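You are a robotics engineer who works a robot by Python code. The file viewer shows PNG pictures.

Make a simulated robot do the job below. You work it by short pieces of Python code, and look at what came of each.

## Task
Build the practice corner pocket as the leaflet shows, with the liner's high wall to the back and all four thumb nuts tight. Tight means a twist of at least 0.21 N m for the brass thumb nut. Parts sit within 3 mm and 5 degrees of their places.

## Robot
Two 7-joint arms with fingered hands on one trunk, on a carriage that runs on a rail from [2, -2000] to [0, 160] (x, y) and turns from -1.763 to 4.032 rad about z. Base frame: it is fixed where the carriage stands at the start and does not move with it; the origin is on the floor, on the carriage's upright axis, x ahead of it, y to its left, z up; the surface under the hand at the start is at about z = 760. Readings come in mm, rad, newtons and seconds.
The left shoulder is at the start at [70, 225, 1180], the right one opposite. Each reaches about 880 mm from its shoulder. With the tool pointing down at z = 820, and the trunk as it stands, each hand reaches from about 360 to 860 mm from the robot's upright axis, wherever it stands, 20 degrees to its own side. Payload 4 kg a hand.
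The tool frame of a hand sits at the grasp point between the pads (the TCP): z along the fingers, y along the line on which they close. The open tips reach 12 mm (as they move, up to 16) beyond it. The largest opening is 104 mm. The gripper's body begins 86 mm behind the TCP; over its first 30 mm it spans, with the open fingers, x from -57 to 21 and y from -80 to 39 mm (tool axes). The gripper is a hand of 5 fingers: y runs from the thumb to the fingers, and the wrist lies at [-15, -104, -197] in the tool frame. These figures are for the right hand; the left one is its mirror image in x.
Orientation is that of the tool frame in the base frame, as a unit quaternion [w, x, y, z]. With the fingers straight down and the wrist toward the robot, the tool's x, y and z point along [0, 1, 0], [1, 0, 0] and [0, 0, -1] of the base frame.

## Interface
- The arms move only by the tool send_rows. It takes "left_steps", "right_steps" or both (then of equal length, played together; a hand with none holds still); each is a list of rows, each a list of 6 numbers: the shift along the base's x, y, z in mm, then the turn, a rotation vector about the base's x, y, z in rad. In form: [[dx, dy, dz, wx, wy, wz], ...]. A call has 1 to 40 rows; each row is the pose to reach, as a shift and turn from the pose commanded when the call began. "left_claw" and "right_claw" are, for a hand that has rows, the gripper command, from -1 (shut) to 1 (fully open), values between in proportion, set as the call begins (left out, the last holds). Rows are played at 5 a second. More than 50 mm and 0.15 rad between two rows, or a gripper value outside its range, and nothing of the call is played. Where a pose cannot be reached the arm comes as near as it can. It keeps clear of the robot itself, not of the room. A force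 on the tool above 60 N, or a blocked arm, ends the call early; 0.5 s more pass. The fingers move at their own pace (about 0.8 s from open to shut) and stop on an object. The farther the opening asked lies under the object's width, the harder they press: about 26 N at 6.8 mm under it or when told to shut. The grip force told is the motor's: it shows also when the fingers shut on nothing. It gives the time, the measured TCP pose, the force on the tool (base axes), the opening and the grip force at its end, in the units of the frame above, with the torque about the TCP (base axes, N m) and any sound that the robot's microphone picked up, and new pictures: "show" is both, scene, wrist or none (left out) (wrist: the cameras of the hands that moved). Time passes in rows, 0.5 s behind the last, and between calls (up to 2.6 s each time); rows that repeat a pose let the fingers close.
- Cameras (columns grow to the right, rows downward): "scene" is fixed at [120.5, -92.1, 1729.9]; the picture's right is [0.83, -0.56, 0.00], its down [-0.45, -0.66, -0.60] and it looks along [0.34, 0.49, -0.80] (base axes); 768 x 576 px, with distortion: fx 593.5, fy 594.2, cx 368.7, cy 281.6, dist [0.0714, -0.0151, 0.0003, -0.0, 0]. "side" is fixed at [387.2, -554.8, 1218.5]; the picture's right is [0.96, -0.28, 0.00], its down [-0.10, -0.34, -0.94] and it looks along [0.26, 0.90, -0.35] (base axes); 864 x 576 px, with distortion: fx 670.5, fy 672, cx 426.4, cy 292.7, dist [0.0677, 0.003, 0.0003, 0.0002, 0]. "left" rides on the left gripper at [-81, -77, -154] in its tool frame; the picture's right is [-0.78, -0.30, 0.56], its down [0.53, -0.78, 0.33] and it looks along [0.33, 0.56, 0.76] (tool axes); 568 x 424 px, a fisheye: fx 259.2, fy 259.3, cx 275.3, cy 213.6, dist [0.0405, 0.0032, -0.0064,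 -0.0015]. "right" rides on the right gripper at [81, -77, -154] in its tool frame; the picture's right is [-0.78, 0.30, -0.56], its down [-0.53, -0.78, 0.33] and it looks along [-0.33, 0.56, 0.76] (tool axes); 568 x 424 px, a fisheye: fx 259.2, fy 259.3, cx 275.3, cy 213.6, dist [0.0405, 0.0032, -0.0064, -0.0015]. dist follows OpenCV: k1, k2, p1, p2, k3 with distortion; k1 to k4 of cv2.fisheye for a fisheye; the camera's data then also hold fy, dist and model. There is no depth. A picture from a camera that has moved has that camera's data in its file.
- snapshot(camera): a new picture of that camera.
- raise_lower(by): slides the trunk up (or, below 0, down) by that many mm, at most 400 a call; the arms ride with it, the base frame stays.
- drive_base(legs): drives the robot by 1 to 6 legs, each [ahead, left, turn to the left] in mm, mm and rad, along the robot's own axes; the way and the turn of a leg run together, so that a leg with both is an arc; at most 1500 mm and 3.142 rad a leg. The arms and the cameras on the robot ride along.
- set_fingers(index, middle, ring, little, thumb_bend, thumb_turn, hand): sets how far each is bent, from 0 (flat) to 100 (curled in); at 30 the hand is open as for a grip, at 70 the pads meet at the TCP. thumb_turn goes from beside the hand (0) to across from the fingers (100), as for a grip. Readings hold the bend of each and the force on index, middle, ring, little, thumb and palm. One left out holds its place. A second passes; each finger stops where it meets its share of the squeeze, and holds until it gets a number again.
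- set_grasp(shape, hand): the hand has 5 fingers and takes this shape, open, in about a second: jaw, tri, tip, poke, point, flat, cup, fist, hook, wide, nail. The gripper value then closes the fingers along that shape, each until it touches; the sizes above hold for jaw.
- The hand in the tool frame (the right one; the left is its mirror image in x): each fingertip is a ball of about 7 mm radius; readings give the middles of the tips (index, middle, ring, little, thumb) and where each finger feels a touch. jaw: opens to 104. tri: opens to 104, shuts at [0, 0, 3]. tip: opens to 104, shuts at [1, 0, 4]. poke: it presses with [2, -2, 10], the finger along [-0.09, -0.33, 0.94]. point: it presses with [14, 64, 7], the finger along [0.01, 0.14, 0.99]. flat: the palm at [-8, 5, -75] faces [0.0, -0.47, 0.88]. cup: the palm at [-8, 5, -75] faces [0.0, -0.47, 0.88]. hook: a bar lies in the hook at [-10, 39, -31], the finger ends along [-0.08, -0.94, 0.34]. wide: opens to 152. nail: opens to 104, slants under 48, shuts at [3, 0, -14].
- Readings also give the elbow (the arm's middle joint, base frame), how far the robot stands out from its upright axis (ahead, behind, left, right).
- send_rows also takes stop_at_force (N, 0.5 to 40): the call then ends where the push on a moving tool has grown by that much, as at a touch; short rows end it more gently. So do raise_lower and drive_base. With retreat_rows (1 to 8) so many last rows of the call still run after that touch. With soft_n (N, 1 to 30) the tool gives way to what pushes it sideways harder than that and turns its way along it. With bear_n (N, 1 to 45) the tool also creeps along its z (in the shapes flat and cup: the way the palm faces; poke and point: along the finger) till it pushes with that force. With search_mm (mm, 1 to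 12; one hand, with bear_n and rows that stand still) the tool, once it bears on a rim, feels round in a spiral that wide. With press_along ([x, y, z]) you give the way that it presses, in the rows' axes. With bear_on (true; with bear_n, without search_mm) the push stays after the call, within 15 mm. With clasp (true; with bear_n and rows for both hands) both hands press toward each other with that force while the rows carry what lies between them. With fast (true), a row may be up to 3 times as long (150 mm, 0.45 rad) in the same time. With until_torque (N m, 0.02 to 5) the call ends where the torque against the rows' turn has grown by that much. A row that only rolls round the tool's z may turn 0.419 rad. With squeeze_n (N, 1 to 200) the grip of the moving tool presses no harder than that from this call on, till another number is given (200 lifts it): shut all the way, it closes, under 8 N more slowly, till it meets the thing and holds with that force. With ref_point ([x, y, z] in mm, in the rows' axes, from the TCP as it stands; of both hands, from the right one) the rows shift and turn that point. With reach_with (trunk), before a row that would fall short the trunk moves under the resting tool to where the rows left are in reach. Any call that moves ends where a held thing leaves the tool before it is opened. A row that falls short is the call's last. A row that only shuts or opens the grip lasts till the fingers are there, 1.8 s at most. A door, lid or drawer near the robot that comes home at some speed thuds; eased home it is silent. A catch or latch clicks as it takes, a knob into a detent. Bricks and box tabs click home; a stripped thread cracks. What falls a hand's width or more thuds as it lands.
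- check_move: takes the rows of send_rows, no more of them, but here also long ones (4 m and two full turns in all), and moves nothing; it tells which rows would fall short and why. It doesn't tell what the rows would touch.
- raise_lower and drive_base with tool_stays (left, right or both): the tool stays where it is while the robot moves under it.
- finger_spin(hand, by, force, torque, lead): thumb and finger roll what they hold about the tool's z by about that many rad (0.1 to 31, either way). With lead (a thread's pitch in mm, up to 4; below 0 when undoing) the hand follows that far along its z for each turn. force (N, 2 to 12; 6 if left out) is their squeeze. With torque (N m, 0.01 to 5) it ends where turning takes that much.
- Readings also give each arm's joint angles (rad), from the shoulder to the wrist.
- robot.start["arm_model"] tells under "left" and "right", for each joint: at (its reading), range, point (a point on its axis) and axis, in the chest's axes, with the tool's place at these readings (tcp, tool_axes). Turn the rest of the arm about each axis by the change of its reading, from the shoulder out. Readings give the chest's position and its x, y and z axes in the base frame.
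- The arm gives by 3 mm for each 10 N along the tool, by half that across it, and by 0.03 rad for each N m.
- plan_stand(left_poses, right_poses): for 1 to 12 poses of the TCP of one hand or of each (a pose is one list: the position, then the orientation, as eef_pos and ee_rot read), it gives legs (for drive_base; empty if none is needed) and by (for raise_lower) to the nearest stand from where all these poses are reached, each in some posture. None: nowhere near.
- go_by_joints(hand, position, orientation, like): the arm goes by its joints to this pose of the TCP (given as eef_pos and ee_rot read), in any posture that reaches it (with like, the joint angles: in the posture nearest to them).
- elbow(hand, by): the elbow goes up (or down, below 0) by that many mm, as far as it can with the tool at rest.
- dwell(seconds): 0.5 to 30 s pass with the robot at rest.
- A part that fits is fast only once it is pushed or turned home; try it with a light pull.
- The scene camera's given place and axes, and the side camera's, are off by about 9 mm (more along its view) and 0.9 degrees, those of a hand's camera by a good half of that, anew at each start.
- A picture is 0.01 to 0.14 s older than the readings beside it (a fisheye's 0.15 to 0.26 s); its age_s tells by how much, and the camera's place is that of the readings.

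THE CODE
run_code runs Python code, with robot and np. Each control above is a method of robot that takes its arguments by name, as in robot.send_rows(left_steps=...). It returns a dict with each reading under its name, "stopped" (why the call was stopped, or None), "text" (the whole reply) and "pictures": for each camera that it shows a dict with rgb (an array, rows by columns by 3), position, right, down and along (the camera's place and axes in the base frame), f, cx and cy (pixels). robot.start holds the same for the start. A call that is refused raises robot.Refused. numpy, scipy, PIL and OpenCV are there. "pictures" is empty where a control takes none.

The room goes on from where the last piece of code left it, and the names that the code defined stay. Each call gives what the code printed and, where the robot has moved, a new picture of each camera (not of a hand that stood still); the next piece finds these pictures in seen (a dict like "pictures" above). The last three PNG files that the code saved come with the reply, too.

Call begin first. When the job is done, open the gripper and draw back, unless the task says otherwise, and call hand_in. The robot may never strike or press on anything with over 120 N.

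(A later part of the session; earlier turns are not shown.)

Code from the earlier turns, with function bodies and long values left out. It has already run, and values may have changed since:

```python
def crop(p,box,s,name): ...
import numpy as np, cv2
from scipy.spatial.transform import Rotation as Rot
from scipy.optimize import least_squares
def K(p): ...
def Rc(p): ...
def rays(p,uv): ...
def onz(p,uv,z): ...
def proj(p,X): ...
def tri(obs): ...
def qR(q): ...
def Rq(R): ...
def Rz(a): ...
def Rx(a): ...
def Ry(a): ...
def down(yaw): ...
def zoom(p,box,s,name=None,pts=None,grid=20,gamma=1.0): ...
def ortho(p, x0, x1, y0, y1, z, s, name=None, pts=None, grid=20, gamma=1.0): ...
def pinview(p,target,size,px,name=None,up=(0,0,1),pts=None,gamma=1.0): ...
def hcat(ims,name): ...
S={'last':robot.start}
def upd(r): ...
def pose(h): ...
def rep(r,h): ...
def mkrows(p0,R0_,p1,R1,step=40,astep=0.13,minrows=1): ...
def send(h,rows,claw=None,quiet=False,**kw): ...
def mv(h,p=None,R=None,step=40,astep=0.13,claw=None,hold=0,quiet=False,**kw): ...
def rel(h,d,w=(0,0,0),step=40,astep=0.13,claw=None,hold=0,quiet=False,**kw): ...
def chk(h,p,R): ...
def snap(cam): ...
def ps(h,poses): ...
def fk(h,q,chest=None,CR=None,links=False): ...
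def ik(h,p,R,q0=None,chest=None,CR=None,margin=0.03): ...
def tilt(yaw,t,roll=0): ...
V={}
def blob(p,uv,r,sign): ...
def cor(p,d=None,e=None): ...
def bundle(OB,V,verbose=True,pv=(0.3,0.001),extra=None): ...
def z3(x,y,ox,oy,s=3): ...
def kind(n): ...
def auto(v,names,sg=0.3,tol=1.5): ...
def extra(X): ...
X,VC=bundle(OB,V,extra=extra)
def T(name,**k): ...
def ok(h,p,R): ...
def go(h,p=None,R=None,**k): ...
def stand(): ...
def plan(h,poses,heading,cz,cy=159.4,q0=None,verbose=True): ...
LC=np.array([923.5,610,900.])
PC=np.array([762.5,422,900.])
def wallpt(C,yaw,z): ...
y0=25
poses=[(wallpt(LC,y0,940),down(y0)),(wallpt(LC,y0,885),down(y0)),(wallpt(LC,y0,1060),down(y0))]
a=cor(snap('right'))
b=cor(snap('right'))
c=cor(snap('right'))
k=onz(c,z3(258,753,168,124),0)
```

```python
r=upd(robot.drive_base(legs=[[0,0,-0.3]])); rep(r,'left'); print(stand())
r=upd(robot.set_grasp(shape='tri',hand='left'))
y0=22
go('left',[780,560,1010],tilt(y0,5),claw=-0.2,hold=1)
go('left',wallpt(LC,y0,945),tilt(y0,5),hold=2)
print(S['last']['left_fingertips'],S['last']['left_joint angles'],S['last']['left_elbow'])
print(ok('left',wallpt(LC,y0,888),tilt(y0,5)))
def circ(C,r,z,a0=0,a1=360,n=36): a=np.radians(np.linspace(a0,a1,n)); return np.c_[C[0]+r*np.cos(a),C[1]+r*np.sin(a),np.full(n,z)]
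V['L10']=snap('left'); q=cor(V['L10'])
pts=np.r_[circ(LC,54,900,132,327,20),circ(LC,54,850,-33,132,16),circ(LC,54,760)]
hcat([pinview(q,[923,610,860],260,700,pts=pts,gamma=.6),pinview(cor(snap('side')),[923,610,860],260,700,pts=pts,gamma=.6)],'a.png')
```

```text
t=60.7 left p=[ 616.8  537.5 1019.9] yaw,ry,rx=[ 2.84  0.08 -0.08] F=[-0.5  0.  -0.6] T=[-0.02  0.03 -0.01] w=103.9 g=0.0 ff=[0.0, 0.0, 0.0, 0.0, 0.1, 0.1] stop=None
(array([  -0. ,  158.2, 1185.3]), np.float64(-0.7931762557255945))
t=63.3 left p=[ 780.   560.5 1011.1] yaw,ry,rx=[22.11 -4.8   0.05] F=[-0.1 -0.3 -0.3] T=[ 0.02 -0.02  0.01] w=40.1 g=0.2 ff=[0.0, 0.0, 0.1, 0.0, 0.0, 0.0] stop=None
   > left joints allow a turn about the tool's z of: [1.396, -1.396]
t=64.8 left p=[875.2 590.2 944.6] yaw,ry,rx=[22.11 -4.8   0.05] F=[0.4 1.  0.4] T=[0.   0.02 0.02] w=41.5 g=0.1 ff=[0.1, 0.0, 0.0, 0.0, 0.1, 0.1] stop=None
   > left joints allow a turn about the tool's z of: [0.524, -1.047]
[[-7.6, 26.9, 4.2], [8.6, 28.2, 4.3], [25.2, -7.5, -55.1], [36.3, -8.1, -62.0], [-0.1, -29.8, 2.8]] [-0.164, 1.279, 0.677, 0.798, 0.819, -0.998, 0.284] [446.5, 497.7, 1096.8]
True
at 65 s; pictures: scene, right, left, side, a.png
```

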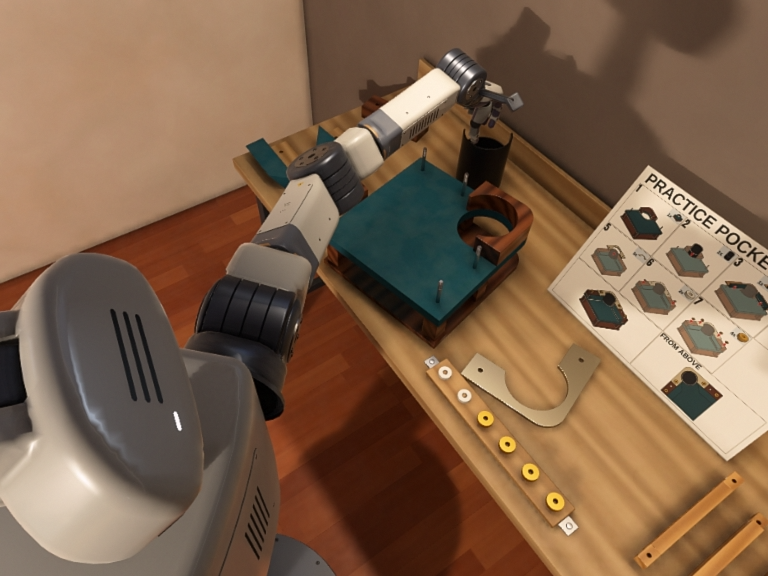

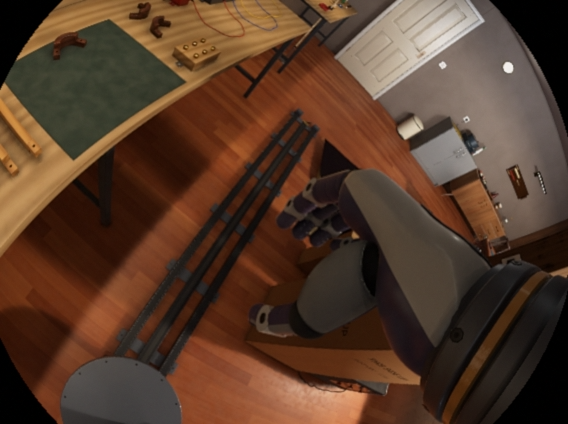

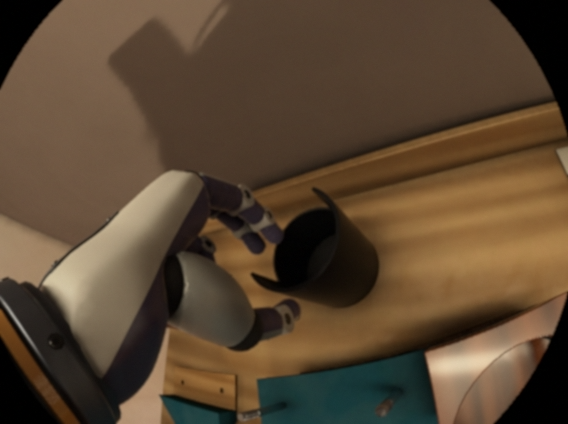

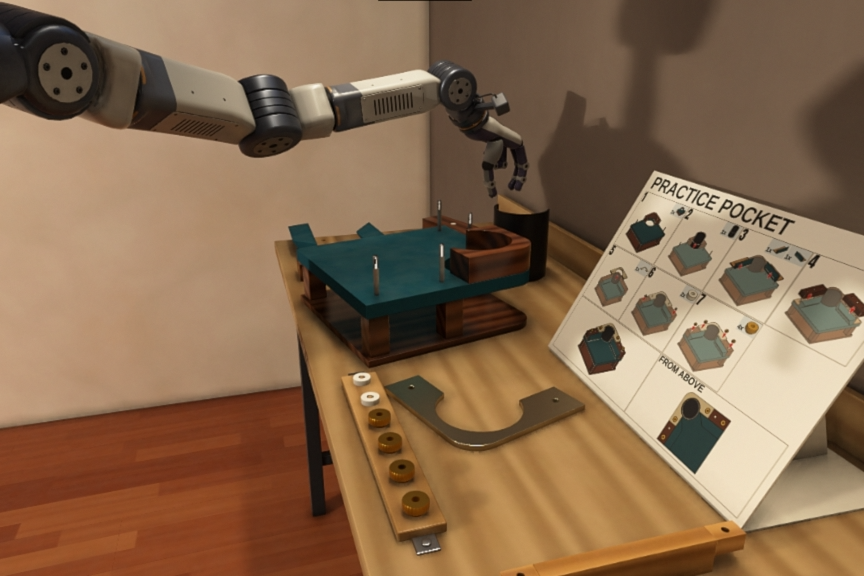

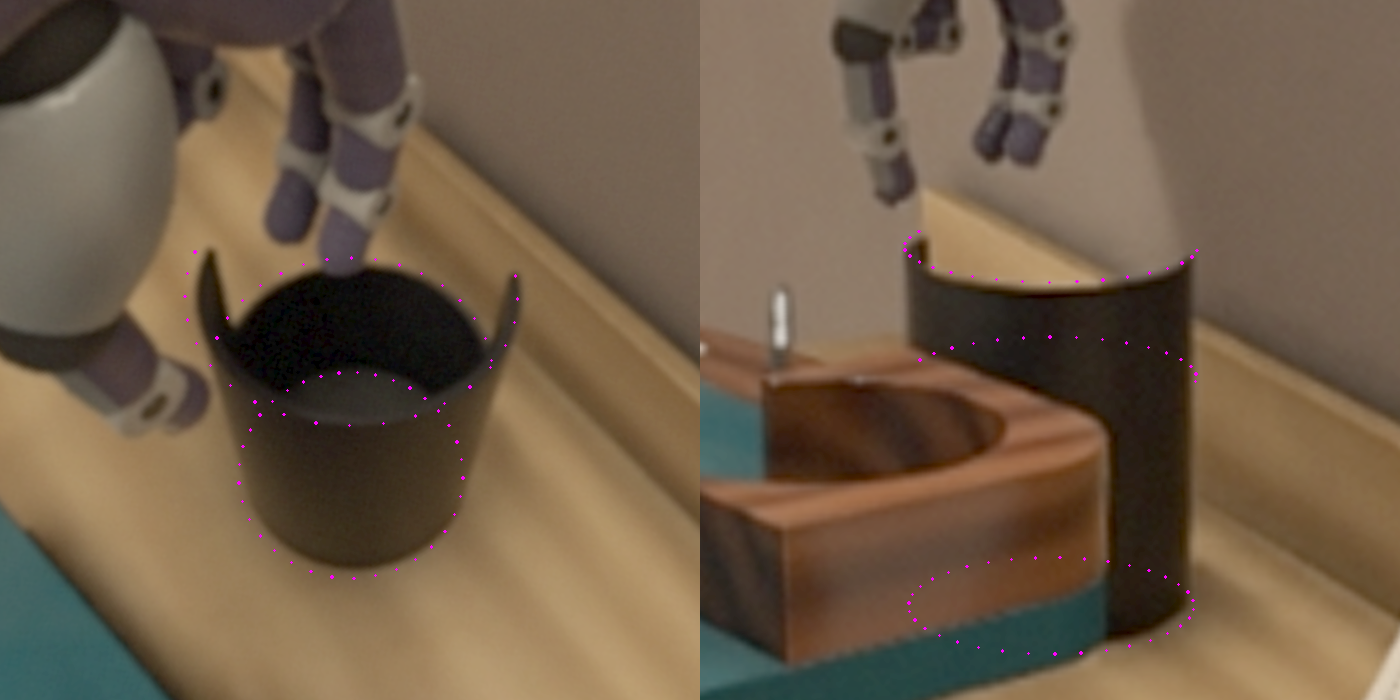

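```python
lib5=r'''
def gray(p): return (p['rgb'].astype(np.float32)@np.array([.4,.45,.15],np.float32))
def edges(q,Xs,Ts,rng=3.0,pol=0,g=None,thr=4):
    # Xs 3D points, Ts 3D outward directions; returns measured uv, normal, valid
    g=gray(q) if g is None else g
    uv=proj(q,Xs[0]); t=proj(q,Xs[0]+Xs[1]*0.5)-uv; t/=np.linalg.norm(t,axis=1,keepdims=True); n=np.c_[t[:,1],-t[:,0]]
    o=proj(q,Xs[0]+Ts*0.5)-uv; n*=np.sign((o*n).sum(1))[:,None]
    s=np.arange(-rng-1,rng+1.01,.1); prof=0
    for k in(-1,0,1):
        Pp=uv[:,None]+s[None,:,None]*n[:,None]+k*t[:,None]
        prof=prof+cv2.remap(g,Pp[...,0].astype(np.float32),Pp[...,1].astype(np.float32),cv2.INTER_CUBIC)/3
    d=(prof[:,20:]-prof[:,:-20]); ss=s[10:-10]; d=np.abs(d) if pol==0 else d*pol
    i=d.argmax(1); m=d.max(1); w=np.clip(d-.7*m[:,None],0,None)*(np.abs(ss[None]-ss[i][:,None])<1.5); off=(w*ss).sum(1)/(w.sum(1)+1e-9)
    return uv+off[:,None]*n,n,(m>thr)&(i>0)&(i<len(ss)-1)
def fitedges(model,x0,its=(4,2.5,1.5),prior=None,xs=None,verbose=True):
    # model(x) -> list of (view, pts, tangents, outward, polarity)
    x=np.array(x0,float); x0=x.copy()
    for rng in its:
        M=[edges(c[0],(c[1],c[2]),c[3],rng,c[4],*(c[5:6])) for c in model(x)]
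        def f(x):
            o=[((proj(c[0],c[1])-m[0])*m[1]).sum(1)[m[2]] for c,m in zip(model(x),M)]
            if prior is not None: o.append((x-x0)/np.array(prior)*.3)
            return np.concatenate(o)
        s=least_squares(f,x,loss='soft_l1',f_scale=.3,x_scale='jac'); x=s.x
    if verbose: print('fit',x,'n',len(s.fun),'med %.2f'%np.median(np.abs(s.fun)),[(int(m[2].sum()),round(float(np.mean((((proj(c[0],c[1])-m[0])*m[1]).sum(1))[m[2]])),2) if m[2].any() else None) for c,m in zip(model(x),M)])
    return x
def arc(C,r,z,a0,a1,n=15):
    a=np.radians(np.linspace(a0,a1,n)); o=np.c_[np.cos(a),np.sin(a),0*a]
    return np.array([C[0],C[1],z])+r*o,np.c_[-np.sin(a),np.cos(a),0*a],o
def seg(A,B,out,n=12,m=0.1):
    A=np.array(A,float);B=np.array(B,float); t=np.linspace(m,1-m,n)[:,None]; d=(B-A)/np.linalg.norm(B-A)
    return A+t*(B-A),np.tile(d,(n,1)),np.tile(np.array(out,float),(n,1))
def sil(o,C,r,z0,z1,side,n=12):
    d=np.array(o[:2])-np.array(C[:2]); a=np.arctan2(d[1],d[0])+side*np.arccos(r/np.linalg.norm(d)); u=np.array([np.cos(a),np.sin(a),0])
    return seg(np.array([C[0],C[1],z0])+r*u,np.array([C[0],C[1],z1])+r*u,u,n,0)
'''
open('lib5.py','w').write(lib5); exec(lib5)
qs=cor(snap('side')); UP=np.array([0,0,1.])
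def lm(x):
    C=x[:2]; r,zt,zl=x[2:5]; o=[]
    for v in (q,VC['L6'],VC['L2']):
        for s in(-1,1): o.append((v,*sil(v['position'],C,r,780,845,s),1))
    o.append((VC['SC'],*sil(VC['SC']['position'],C,r,800,850,-1),1)); o.append((VC['SC'],*sil(VC['SC']['position'],C,r,825,880,1),1))
    o.append((qs,*sil(qs['position'],C,r,780,880,1),1))
    a,t,_=arc(C,r-3,zt,200,300); o.append((qs,a,t,np.tile(UP,(15,1)),1))
    for v in (q,VC['L6'],VC['SC']):
        a,t,_=arc(C,r,zl,-5,50); o.append((v,a,t,np.tile(UP,(15,1)),1))
    return o
xl=fitedges(lm,[923.5,610,53.5,897,848])
pts=np.r_[circ(xl,xl[2],xl[3],132,327,20),circ(xl,xl[2],xl[4],-33,132,16),circ(xl,xl[2],760)]
hcat([pinview(v,[923,610,840],220,530,pts=pts,gamma=.6) for v in (q,VC['L6'],VC['SC'])],'a.png')
```

```text
fit [926.55 610.41  53.34 896.58 843.05] n 158 med 0.20 [(12, 0.09), (12, -0.12), (12, 0.11), (12, -0.18), (12, 0.18), (12, 0.09), (12, -0.72), (12, 0.9), (2, 1.41), (15, -0.05), (15, -0.48), (15, 0.11), (15, 0.31)]
at 65 s; pictures: a.png
```

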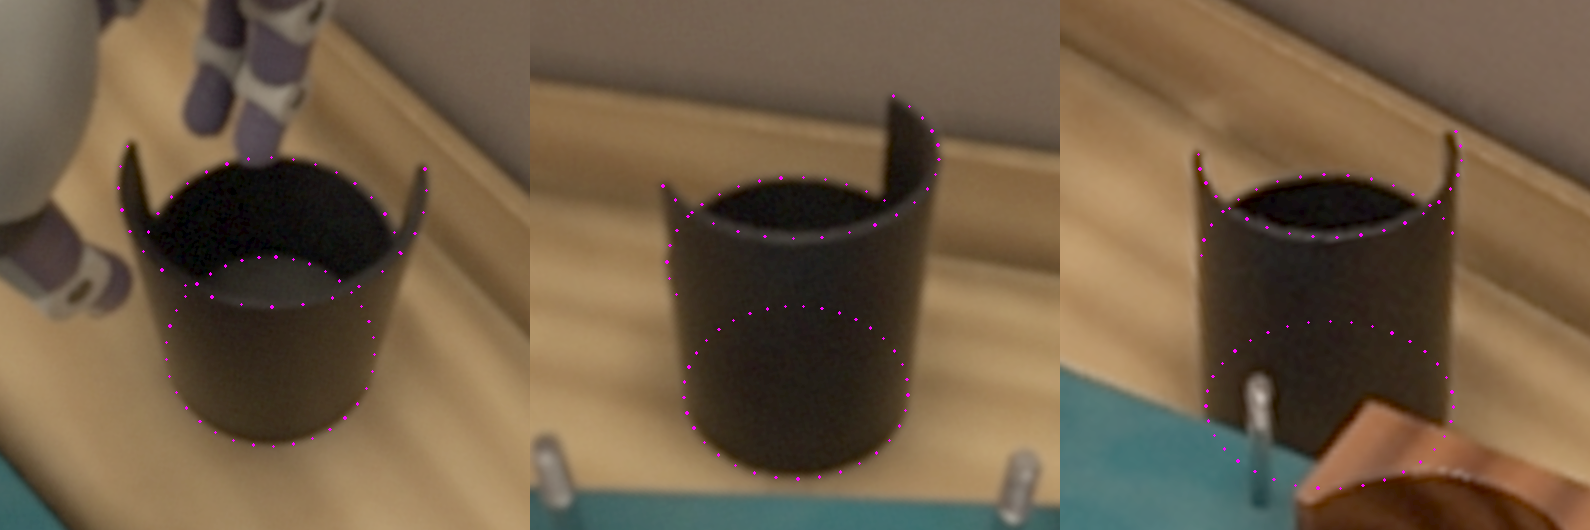

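```python
LC=np.array([926.3,610.4,896.5])
def wallpt(C,yaw,z,r=51.3): a=np.radians(yaw); return np.array([C[0]-r*np.cos(a),C[1]-r*np.sin(a),z])
go('left',wallpt(LC,y0,915),tilt(y0,5))
r=go('left',wallpt(LC,y0,885),tilt(y0,5),step=8,stop_at_force=4,hold=1)
r=send('left',[[0]*6]*5,claw=-0.7,squeeze_n=200)
r=send('left',[[0]*6]*5,claw=-1); print(r['left_fingertips']); G_lin=pose('left'); F0=np.array(r['left_force'])
V['L11']=snap('left')
r=rel('left',[0,0,20],step=5,hold=4); print(r['left_fingertips'])
p1,R1=pose('left'); Td=lambda P_:(P_-G_lin[0])@G_lin[1]@R1.T+p1
pts=np.r_[circ(LC,53.4,896.5,132,327,20),circ(LC,53.4,843,-33,132,16),circ(LC,53.4,760)]
V['L12']=snap('left')
hcat([pinview(cor(V['L11']),[923,610,840],220,530,pts=pts,gamma=.6)]+[pinview(cor(v),[923,610,860],220,530,pts=Td(pts),gamma=.6) for v in (V['L12'],snap('side'))],'a.png')
```

```text
t=65.6 left p=[877.8 590.6 915.7] yaw,ry,rx=[22.05 -5.6  -0.1 ] F=[-0.1 -0.4  0.7] T=[-0.01  0.    0.  ] w=41.5 g=0.0 ff=[0.1, 0.0, 0.1, 0.1, 0.0, 0.0] stop=None
   > left joints allow a turn about the tool's z of: [0.524, -0.873]
t=67.3 left p=[880.1 591.7 883.6] yaw,ry,rx=[21.85 -4.73  0.16] F=[-0.5  0.2  0. ] T=[-0.04  0.01 -0.01] w=41.5 g=0.1 ff=[0.0, 0.0, 0.0, 0.1, 0.0, 0.1] stop=None
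   > left joints allow a turn about the tool's z of: [0.349, -0.873]
t=69.3 left p=[880.  591.6 883.7] yaw,ry,rx=[21.85 -4.8   0.06] F=[-0.7 -0.3 -0.2] T=[0.04 0.02 0.01] w=14.9 g=0.1 ff=[0.1, 0.1, 0.0, 0.1, 0.0, 0.1] stop=None
   > left joints allow a turn about the tool's z of: [0.349, -0.873]
t=71.3 left p=[880.1 591.7 883.3] yaw,ry,rx=[21.95 -4.8   0.06] F=[ 0.6  0.9 -1. ] T=[ 0.01  0.01 -0.01] w=1.2 g=18.9 ff=[9.3, 8.3, 0.0, 0.0, 16.6, 0.0] stop=None
   > left joints allow a turn about the tool's z of: [0.349, -0.873]
[[-9.3, 8.1, 3.6], [9.2, 7.8, 3.2], [24.8, -6.2, -64.3], [35.7, -6.3, -70.3], [-0.5, -6.5, 2.9]]
t=73.0 left p=[880.7 592.4 904.3] yaw,ry,rx=[21.95 -4.71 -0.  ] F=[-0.2  0.3 -1. ] T=[-0.01  0.04 -0.01] w=0.6 g=26.1 ff=[13.7, 14.7, 0.0, 0.0, 26.4, 0.1] stop=None
   > left joints allow a turn about the tool's z of: [0.349, -0.873]
[[-11.5, 5.7, 2.6], [9.2, 7.8, 3.2], [24.5, -3.6, -65.4], [36.5, -5.9, -70.8], [0.6, -6.7, 1.7]]
at 73 s; pictures: scene, left, side, a.png
```

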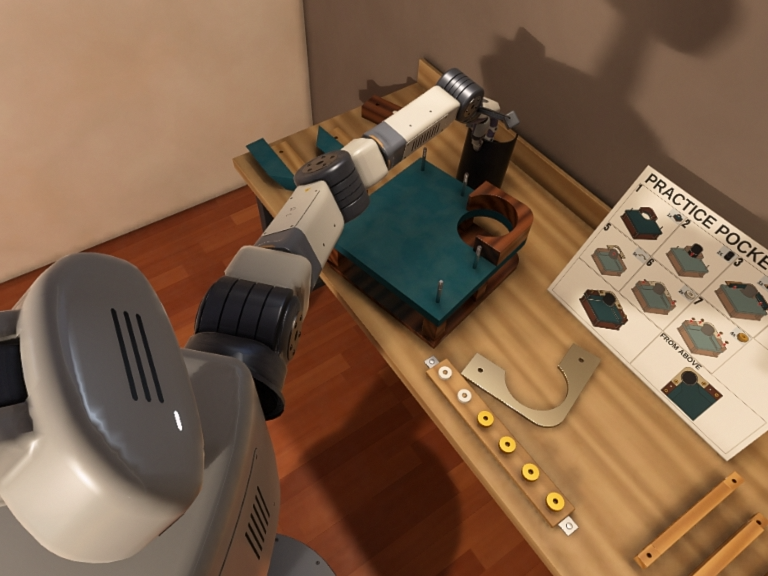

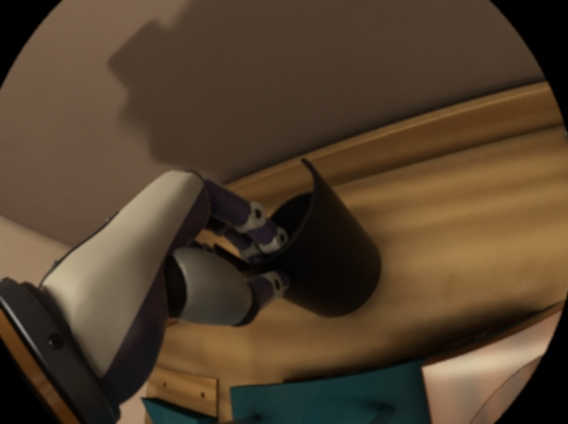

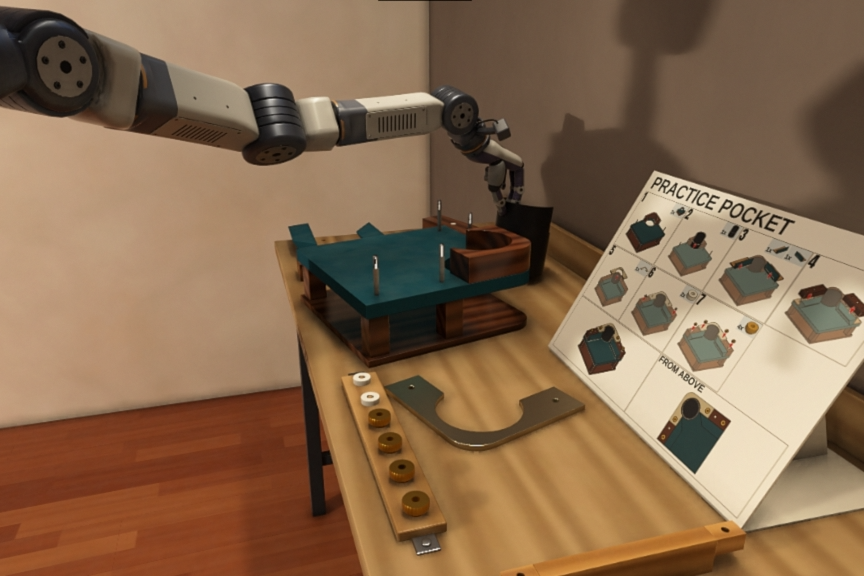

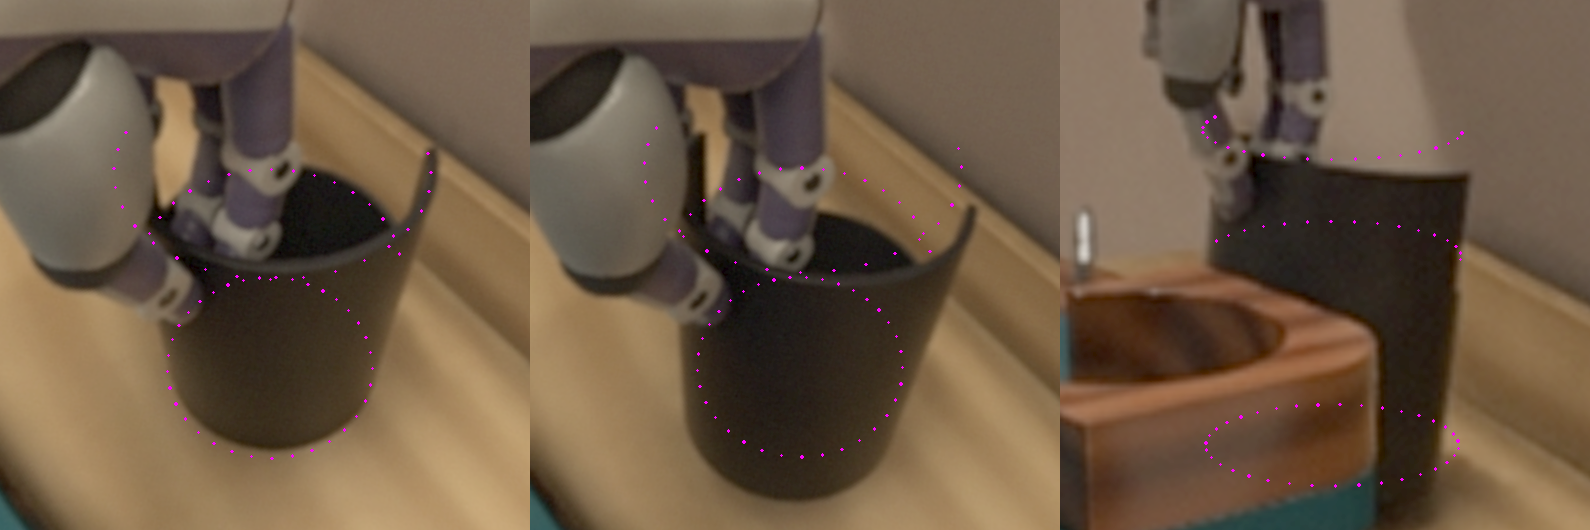

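```python
r=rel('left',[0,0,18],step=5,hold=4); print(r['left_fingertips'])
r=upd(robot.dwell(seconds=2)); rep(r,'left')
LR,LH,LL=53.4,136.0,82.5
def linpts(t,R):
    return np.r_[circ([0,0],LR,LH,-97.5,97.5,20),circ([0,0],LR,LL,97.5,262.5,16),circ([0,0],LR,0)]@R.T+t
p1,R1=pose('left')
Rl0=Rz(-130.5); tl0=np.array([926.3,610.4,760.5])
def guess(a):
    ax=Rz(y0)@np.array([0,1,0]); Q=Rot.from_rotvec(ax*np.radians(a)).as_matrix()
    return Q@(tl0-G_lin[0])+p1,Q@Rl0
vl,vs_,vc=cor(snap('left')),cor(snap('side')),cor(snap('scene'))
t,R=guess(13)
hcat([pinview(v,[910,605,870],220,530,pts=linpts(t,R),gamma=.6) for v in (vl,vs_,vc)],'a.png')
```

```text
t=74.9 left p=[879.5 592.2 921.2] yaw,ry,rx=[21.95 -4.71 -0.  ] F=[-0.6  0.5 -1.9] T=[-0.02  0.08 -0.02] w=0.2 g=26.5 ff=[14.6, 16.1, 0.1, 0.1, 28.3, 0.0] stop=None
   > left joints allow a turn about the tool's z of: [0.349, -0.873]
[[-13.1, 5.4, 3.0], [9.6, 7.6, 3.2], [24.5, -3.6, -65.4], [36.5, -5.9, -70.8], [0.4, -6.9, 2.6]]
t=76.9 left p=[879.5 592.2 921.3] yaw,ry,rx=[21.95 -4.71 -0.  ] F=[ 0.1  0.1 -1.6] T=[-0.03  0.05 -0.02] w=0.8 g=26.6 ff=[17.2, 11.0, 0.0, 0.0, 24.6, 0.1] stop=None
at 77 s; pictures: scene, left, side, a.png
```

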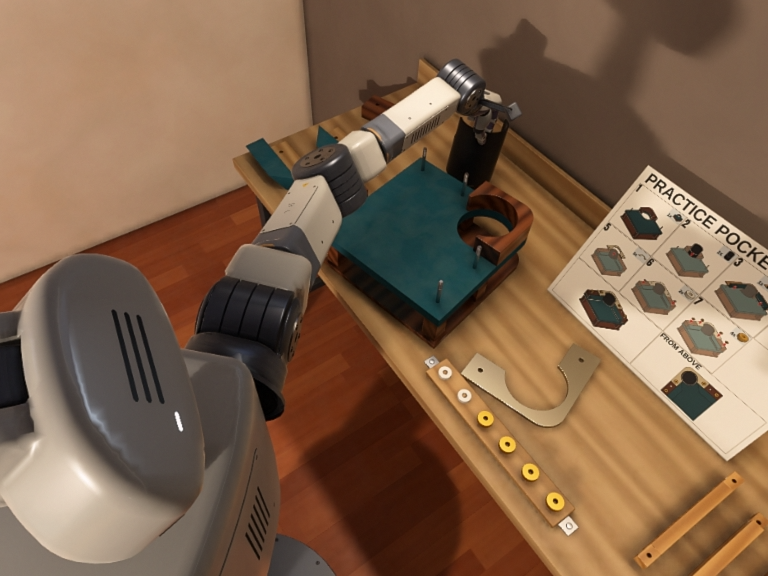

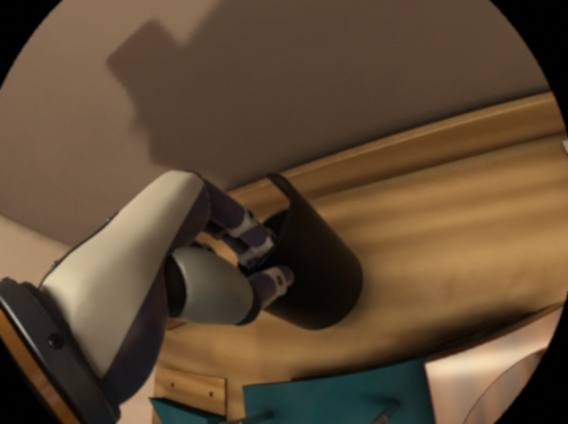

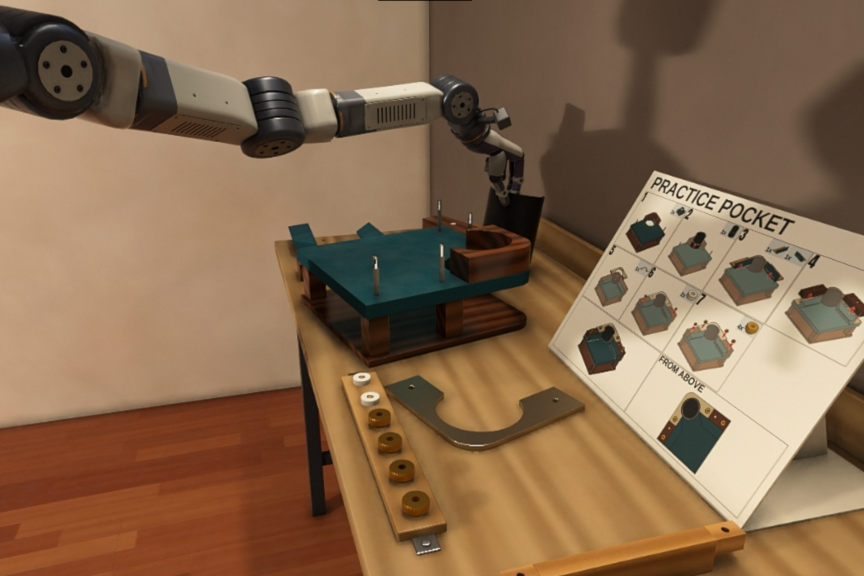

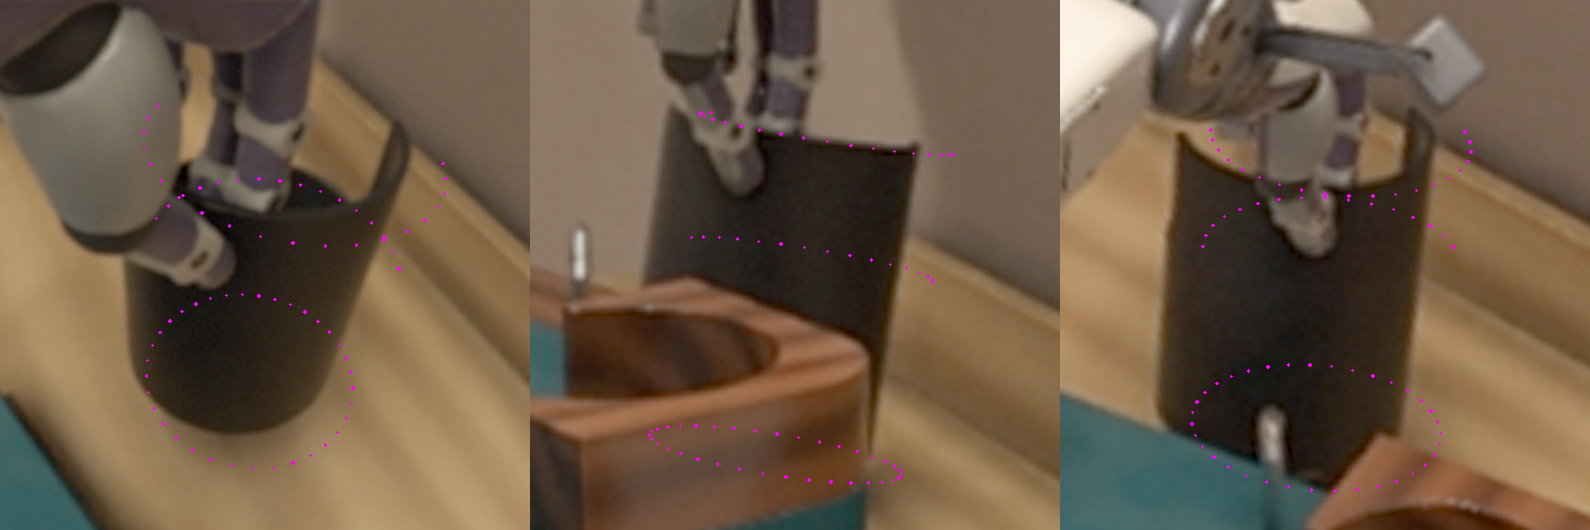

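```python
ims=[]
for i in range(3):
    r=upd(robot.dwell(seconds=2)); rep(r,'left'); print(r['left_fingertips'])
    ims.append(pinview(cor(snap('left')),[910,605,870],220,530,gamma=.6))
hcat(ims,'a.png')
print(r['text'])
```

```text
t=78.9 left p=[879.4 592.1 921.2] yaw,ry,rx=[21.95 -4.71 -0.  ] F=[-0.1  0.3 -2. ] T=[0.03 0.04 0.01] w=0.2 g=26.1 ff=[13.8, 12.0, 0.1, 0.1, 26.7, 0.0] stop=None
[[-7.8, 6.7, 4.3], [5.9, 5.3, 2.8], [24.5, -3.6, -65.4], [36.5, -5.9, -70.8], [-1.0, -5.4, 1.5]]
t=80.9 left p=[879.5 592.2 921.1] yaw,ry,rx=[21.95 -4.71 -0.  ] F=[ 0.   0.3 -1.8] T=[ 0.    0.03 -0.01] w=0.0 g=26.1 ff=[5.0, 30.1, 0.0, 0.1, 34.1, 0.0] stop=None
[[-6.9, -2.0, 0.5], [8.3, 9.4, 5.6], [24.5, -3.6, -65.4], [36.5, -5.9, -70.8], [13.8, 1.2, -2.5]]
t=82.9 left p=[879.5 592.2 921.2] yaw,ry,rx=[21.95 -4.8   0.06] F=[-0.2 -0.3 -2. ] T=[0.   0.01 0.01] w=0.0 g=26.5 ff=[15.9, 26.1, 0.1, 0.0, 40.3, 0.0] stop=None
[[-3.1, -1.9, 0.9], [7.5, 8.8, 4.8], [24.5, -3.6, -65.4], [36.5, -5.9, -70.8], [14.9, 1.5, -2.1]]
time: 82.9
left_eef_pos: [879.5, 592.2, 921.2]
left_ee_rot: [0.023, 0.559, 0.828, 0.035]
left_force: [-0.2, -0.3, -2.0]
left_mean force: [0.08, 0.07, -1.48]
left_ft_torque: [0.0, 0.01, 0.01]
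left_grip_width: 0.0
left_gripper_force: 26.5
left_shape: tri
left_bend: [73.0, 68.0, 100.0, 100.0, 73.0, 100.0]
left_finger forces: [15.9, 26.1, 0.1, 0.0, 40.3, 0.0]
left_fingertips: [[-3.1, -1.9, 0.9], [7.5, 8.8, 4.8], [24.5, -3.6, -65.4], [36.5, -5.9, -70.8], [14.9, 1.5, -2.1]]
left_touch: [[0.0, -4.3, -0.2], [9.7, 5.9, 4.1], -, -, [12.1, 4.4, -0.4]]
left_joint angles: [-0.106, 1.285, 0.559, 0.73, 0.864, -0.93, 0.278]
left_elbow: [451.4, 490.9, 1097.1]
right_eef_pos: [147.6, -251.8, 1131.2]
right_ee_rot: [0.003, 0.997, 0.072, 0.002]
right_force: [0.3, -0.6, 0.3]
right_mean force: [0.09, 0.04, -0.18]
right_ft_torque: [-0.02, -0.01, 0.03]
right_grip_width: 62.3
right_gripper_force: 0.1
right_shape: jaw
right_bend: [46.0, 46.0, 46.0, 47.0, 46.0, 99.0]
right_finger forces: [0.0, 0.1, 0.0, 0.0, 0.0, 0.0]
right_fingertips: [[6.0, 37.5, 4.8], [-11.3, 37.5, 3.8], [-26.7, 38.3, 0.4], [-40.2, 37.5, -10.1], [-0.2, -39.1, 2.7]]
right_joint angles: [2.335, 0.775, -1.794, 2.363, -1.517, 1.777, -1.045]
right_elbow: [-136.5, -340.0, 1358.9]
trunk travel left (down, up): [-680.0, 260.0]
robot x, y, heading: [2.5, 159.1, -0.791]
stands out: [1787.0, 246.0, 979.0, 1757.0]
chest position: [-1.0, 159.0, 1184.6]
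chest axes: [[0.7012, -0.7129, -0.0001], [0.7129, 0.7012, -0.0003], [0.0003, 0.0001, 1.0]]
at 83 s; pictures: scene, side, a.png
```

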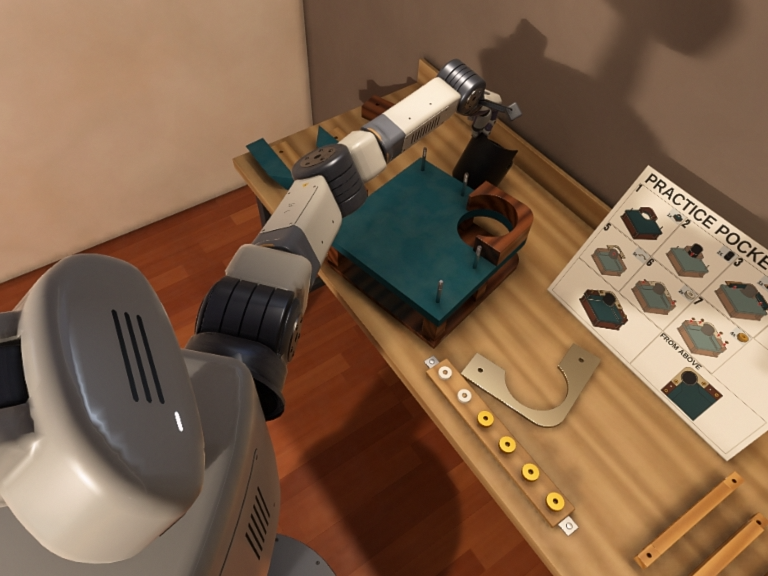

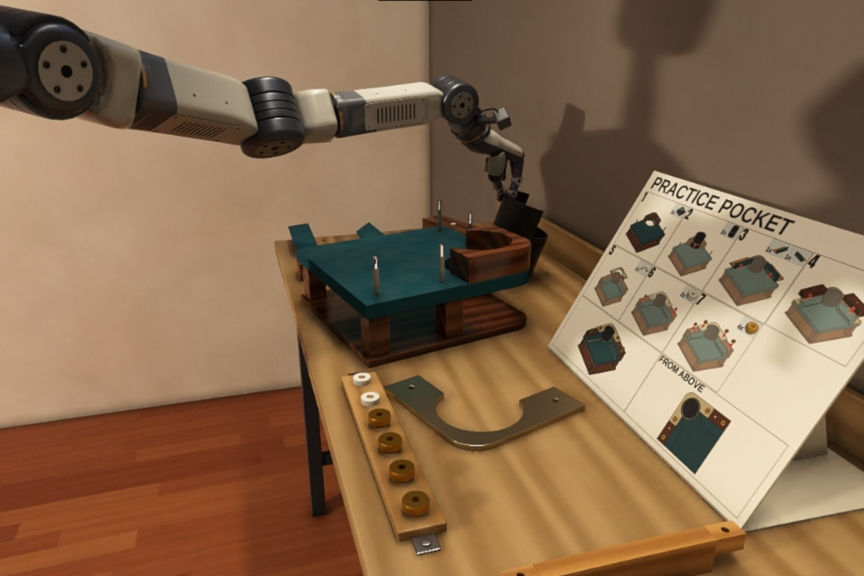

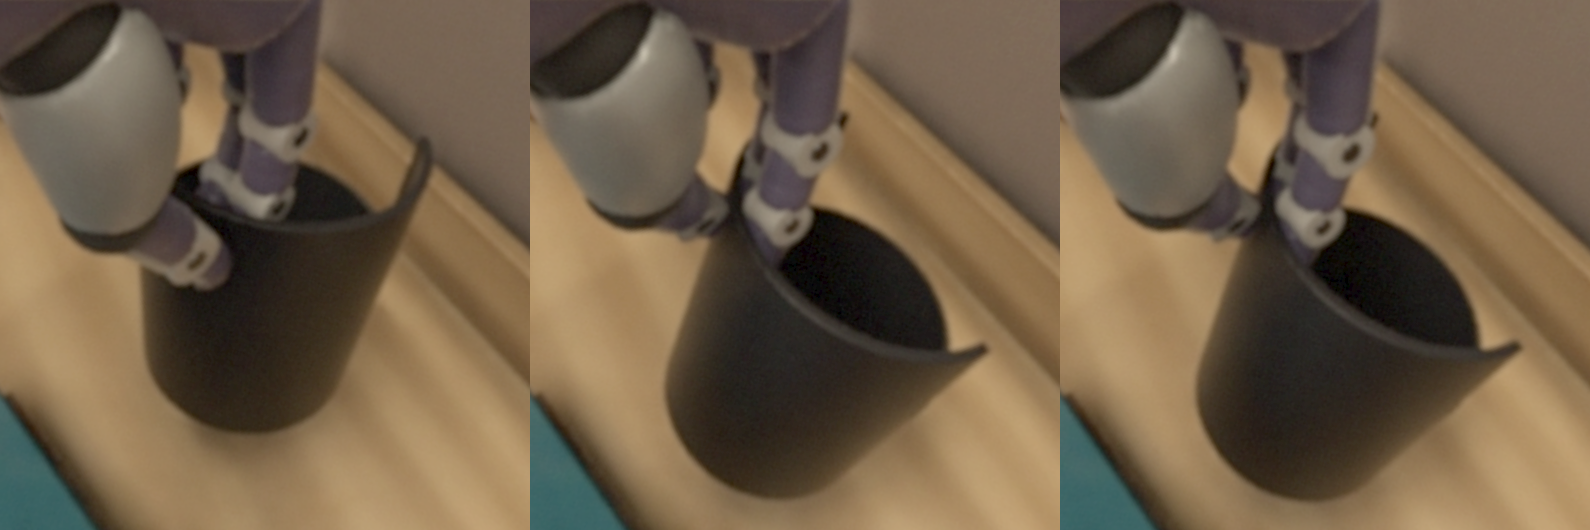

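```python
vl,vs_,vc=cor(snap('left')),cor(snap('side')),cor(snap('scene'))
zoom(vl,(220,150,400,340),4,'a.png',gamma=.6,grid=10)
hcat([zoom(vs_,(480,175,570,285),7,gamma=.6,grid=10),zoom(vc,(440,110,535,200),8,gamma=.6,grid=10)],'b.png')
```

```text
at 83 s; pictures: a.png, b.png
```

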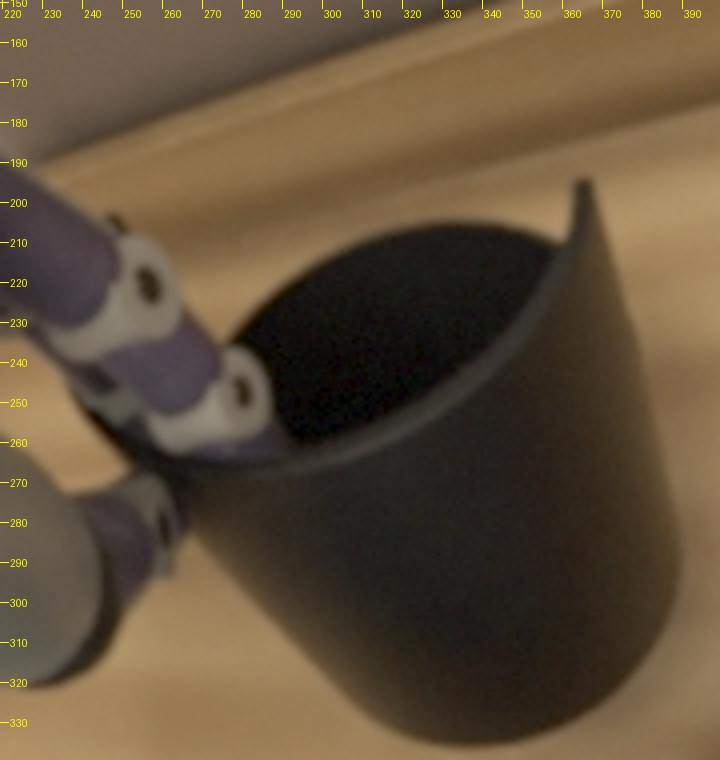

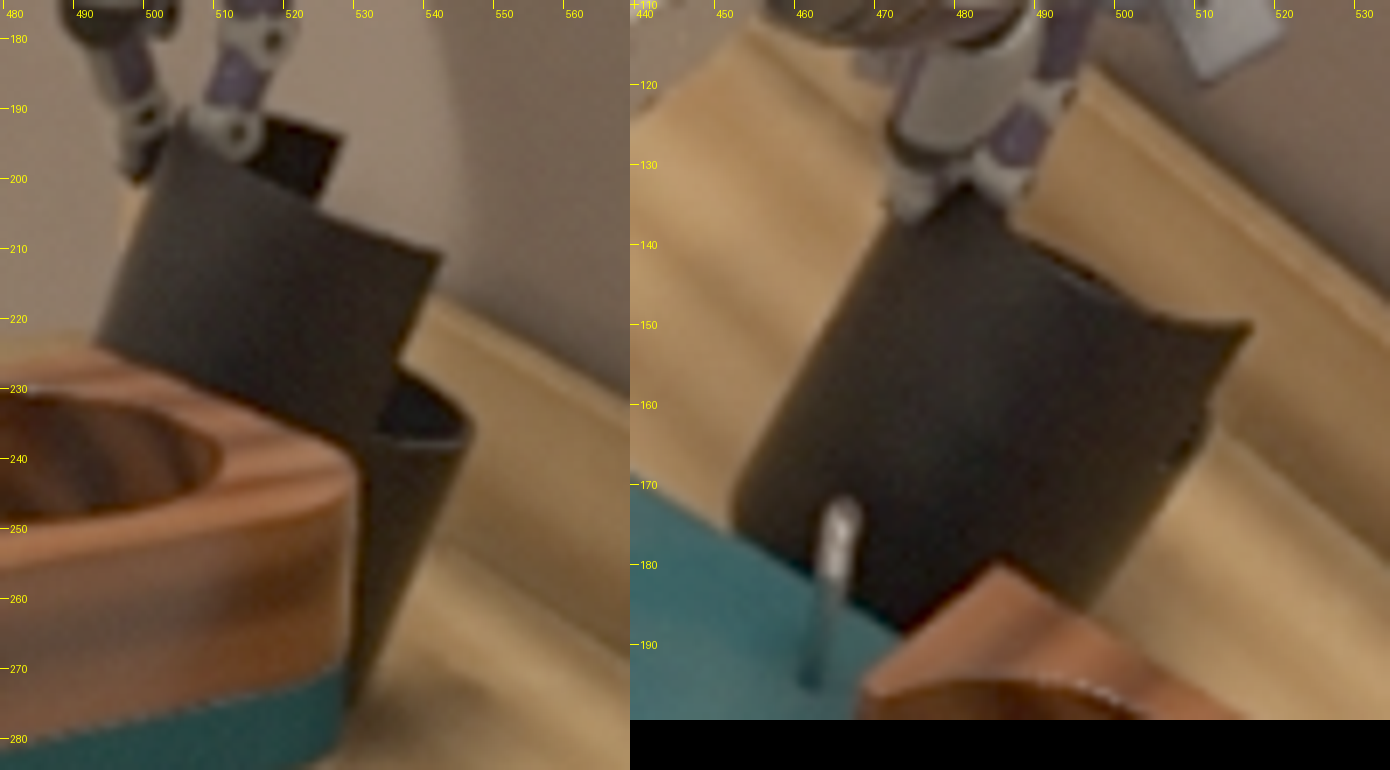

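```python
def linfit(t0,R0_,tips,sils,circs):
    def un(x): return x[:3],Rot.from_rotvec(x[3:]).as_matrix()@R0_
    def f(x):
        t,R=un(x); o=[]
        for v,uv,s in tips:
            a=np.radians(97.5*s); Pp=t+R@np.array([(LR-1)*np.cos(a),(LR-1)*np.sin(a),LH]); o+=list((proj(v,Pp)[0]-uv)*np.linalg.norm(Pp-v['position'])/v['f'])
        for v,uv in sils:
            d=rays(v,uv)[0]; n=np.cross(d,R[:,2]); n/=np.linalg.norm(n); o.append(abs((t-v['position'])@n)-LR)
        for v,uv,z in circs:
            d=rays(v,uv)[0]@R; c=(v['position']-t)@R; w=c+d*(z-c[2])/d[2]; o.append((np.hypot(w[0],w[1])-LR)*abs(d[2]))
        return np.array(o)
    s=least_squares(f,np.r_[t0,0,0,0],loss='soft_l1'); print('res',s.fun); return un(s.x)
t,R=linfit([890,600,790],Ry(20)@Rz(-165),[(vl,(365.5,194),1),(vs_,(542.3,211),1),(vc,(517,150),1),(vs_,(528.5,193.8),-1),(vl,(248,203),-1)],
  [(vl,(280,297)),(vl,(305,323)),(vl,(378,232)),(vl,(386,268)),(vc,(455,166)),(vc,(468,143)),(vc,(500,181)),(vc,(509,168)),(vs_,(494,222)),(vs_,(501,203)),(vs_,(544,243)),(vs_,(533,268))],
  [(vl,(337,336),0),(vl,(365,329),0),(vl,(385,308),0),(vl,(335,205),LL),(vl,(300,214),LL)])
print(t,R[:,2],np.degrees(np.arccos(R[2,2])),np.degrees(np.arctan2(R[1,2],R[0,2])),'wall dir',np.degrees(np.arctan2(R[1,0],R[0,0])))
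B=circ([0,0],LR,0,n=360)@R.T+t; low=B[B[:,2].argmin()]; print('lowest',low,'tcp in liner',(pose('left')[0]-t)@R, B[:,0].min())
hcat([pinview(v,[910,605,870],220,530,pts=linpts(t,R),gamma=.6) for v in (vl,vs_,vc)],'a.png')
```

```text
res [ 0.8   2.37  1.49 -0.42 -0.4  -0.45  1.04 -0.39 -0.98  0.7   0.22  0.09 -0.05  0.05 -1.25 -0.84 -0.6   0.05 -0.44  0.36 -2.63 -3.08 -1.   -0.11  0.26  0.07
  0.56]
[888.98 593.36 787.88] [ 0.3  -0.13  0.95] 18.985784899470975 -22.673848608062315 wall dir 171.35494828450015
lowest [935.48 573.68 770.51] tcp in liner [ 50.94  -7.18 123.37] 838.0451990530922
at 83 s; pictures: a.png
```

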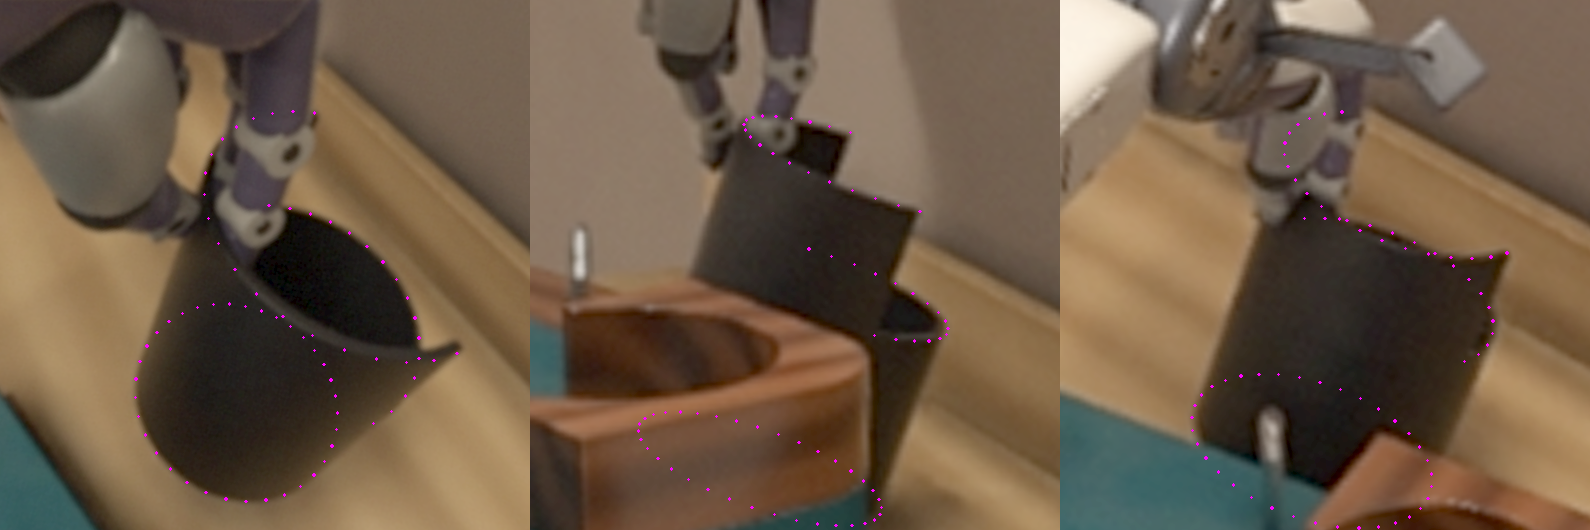

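```python
p1,R1=pose('left'); ax=np.cross(R[:,2],[0,0,1]); ang=np.arcsin(np.linalg.norm(ax)); ax/=np.linalg.norm(ax)
piv=low.copy(); dz=np.array([0,0,761-low[2]]); rows=[list(np.r_[dz*.5,0,0,0]),list(np.r_[dz,0,0,0])]
for f in np.linspace(0.125,1,8):
    Q=Rot.from_rotvec(ax*ang*f).as_matrix(); pp=Q@(p1-piv)+piv+dz
    rows.append(list(np.r_[pp-p1,ax*ang*f*0.3]))
print(np.array(rows)[-1]+np.r_[p1,0,0,0], Q@(t-piv)+piv+dz)
print(robot.check_move(left_steps=rows)['text'])
r=send('left',rows,stop_at_force=6); print(r['left_fingertips'])
vl,vs_,vc=cor(snap('left')),cor(snap('side')),cor(snap('scene'))
t2=Q@(t-piv)+piv+dz; R2=Q@R
hcat([pinview(v,[890,600,850],220,530,pts=linpts(t2,R2),gamma=.6) for v in (vl,vs_,vc)],'a.png')
```

```text
[837.21 609.87 884.37  -0.04  -0.09   0.  ] [886.3  594.48 761.  ]
every row is in reach
left fingertips at the last pose, as now bent (base frame): [[837.0, 607.0, 884.0], [844.0, 620.0, 881.0], [814.0, 632.0, 947.0], [806.0, 643.0, 952.0], [832.0, 624.0, 886.0]]
t=86.0 left p=[838.3 609.7 886. ] yaw,ry,rx=[22.18 -9.03 -4.18] F=[-0.5 -0.5  1.5] T=[-0.1  -0.18 -0.02] w=0.0 g=26.5 ff=[5.8, 29.8, 0.1, 0.0, 35.5, 0.0] stop=None
   > left joints allow a turn about the tool's z of: [0.698, -1.396]
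[[-8.0, -1.5, 0.8], [7.5, 8.8, 4.8], [24.5, -3.6, -65.4], [36.5, -5.9, -70.8], [13.5, 0.8, -0.9]]
at 86 s; pictures: scene, left, side, a.png
```

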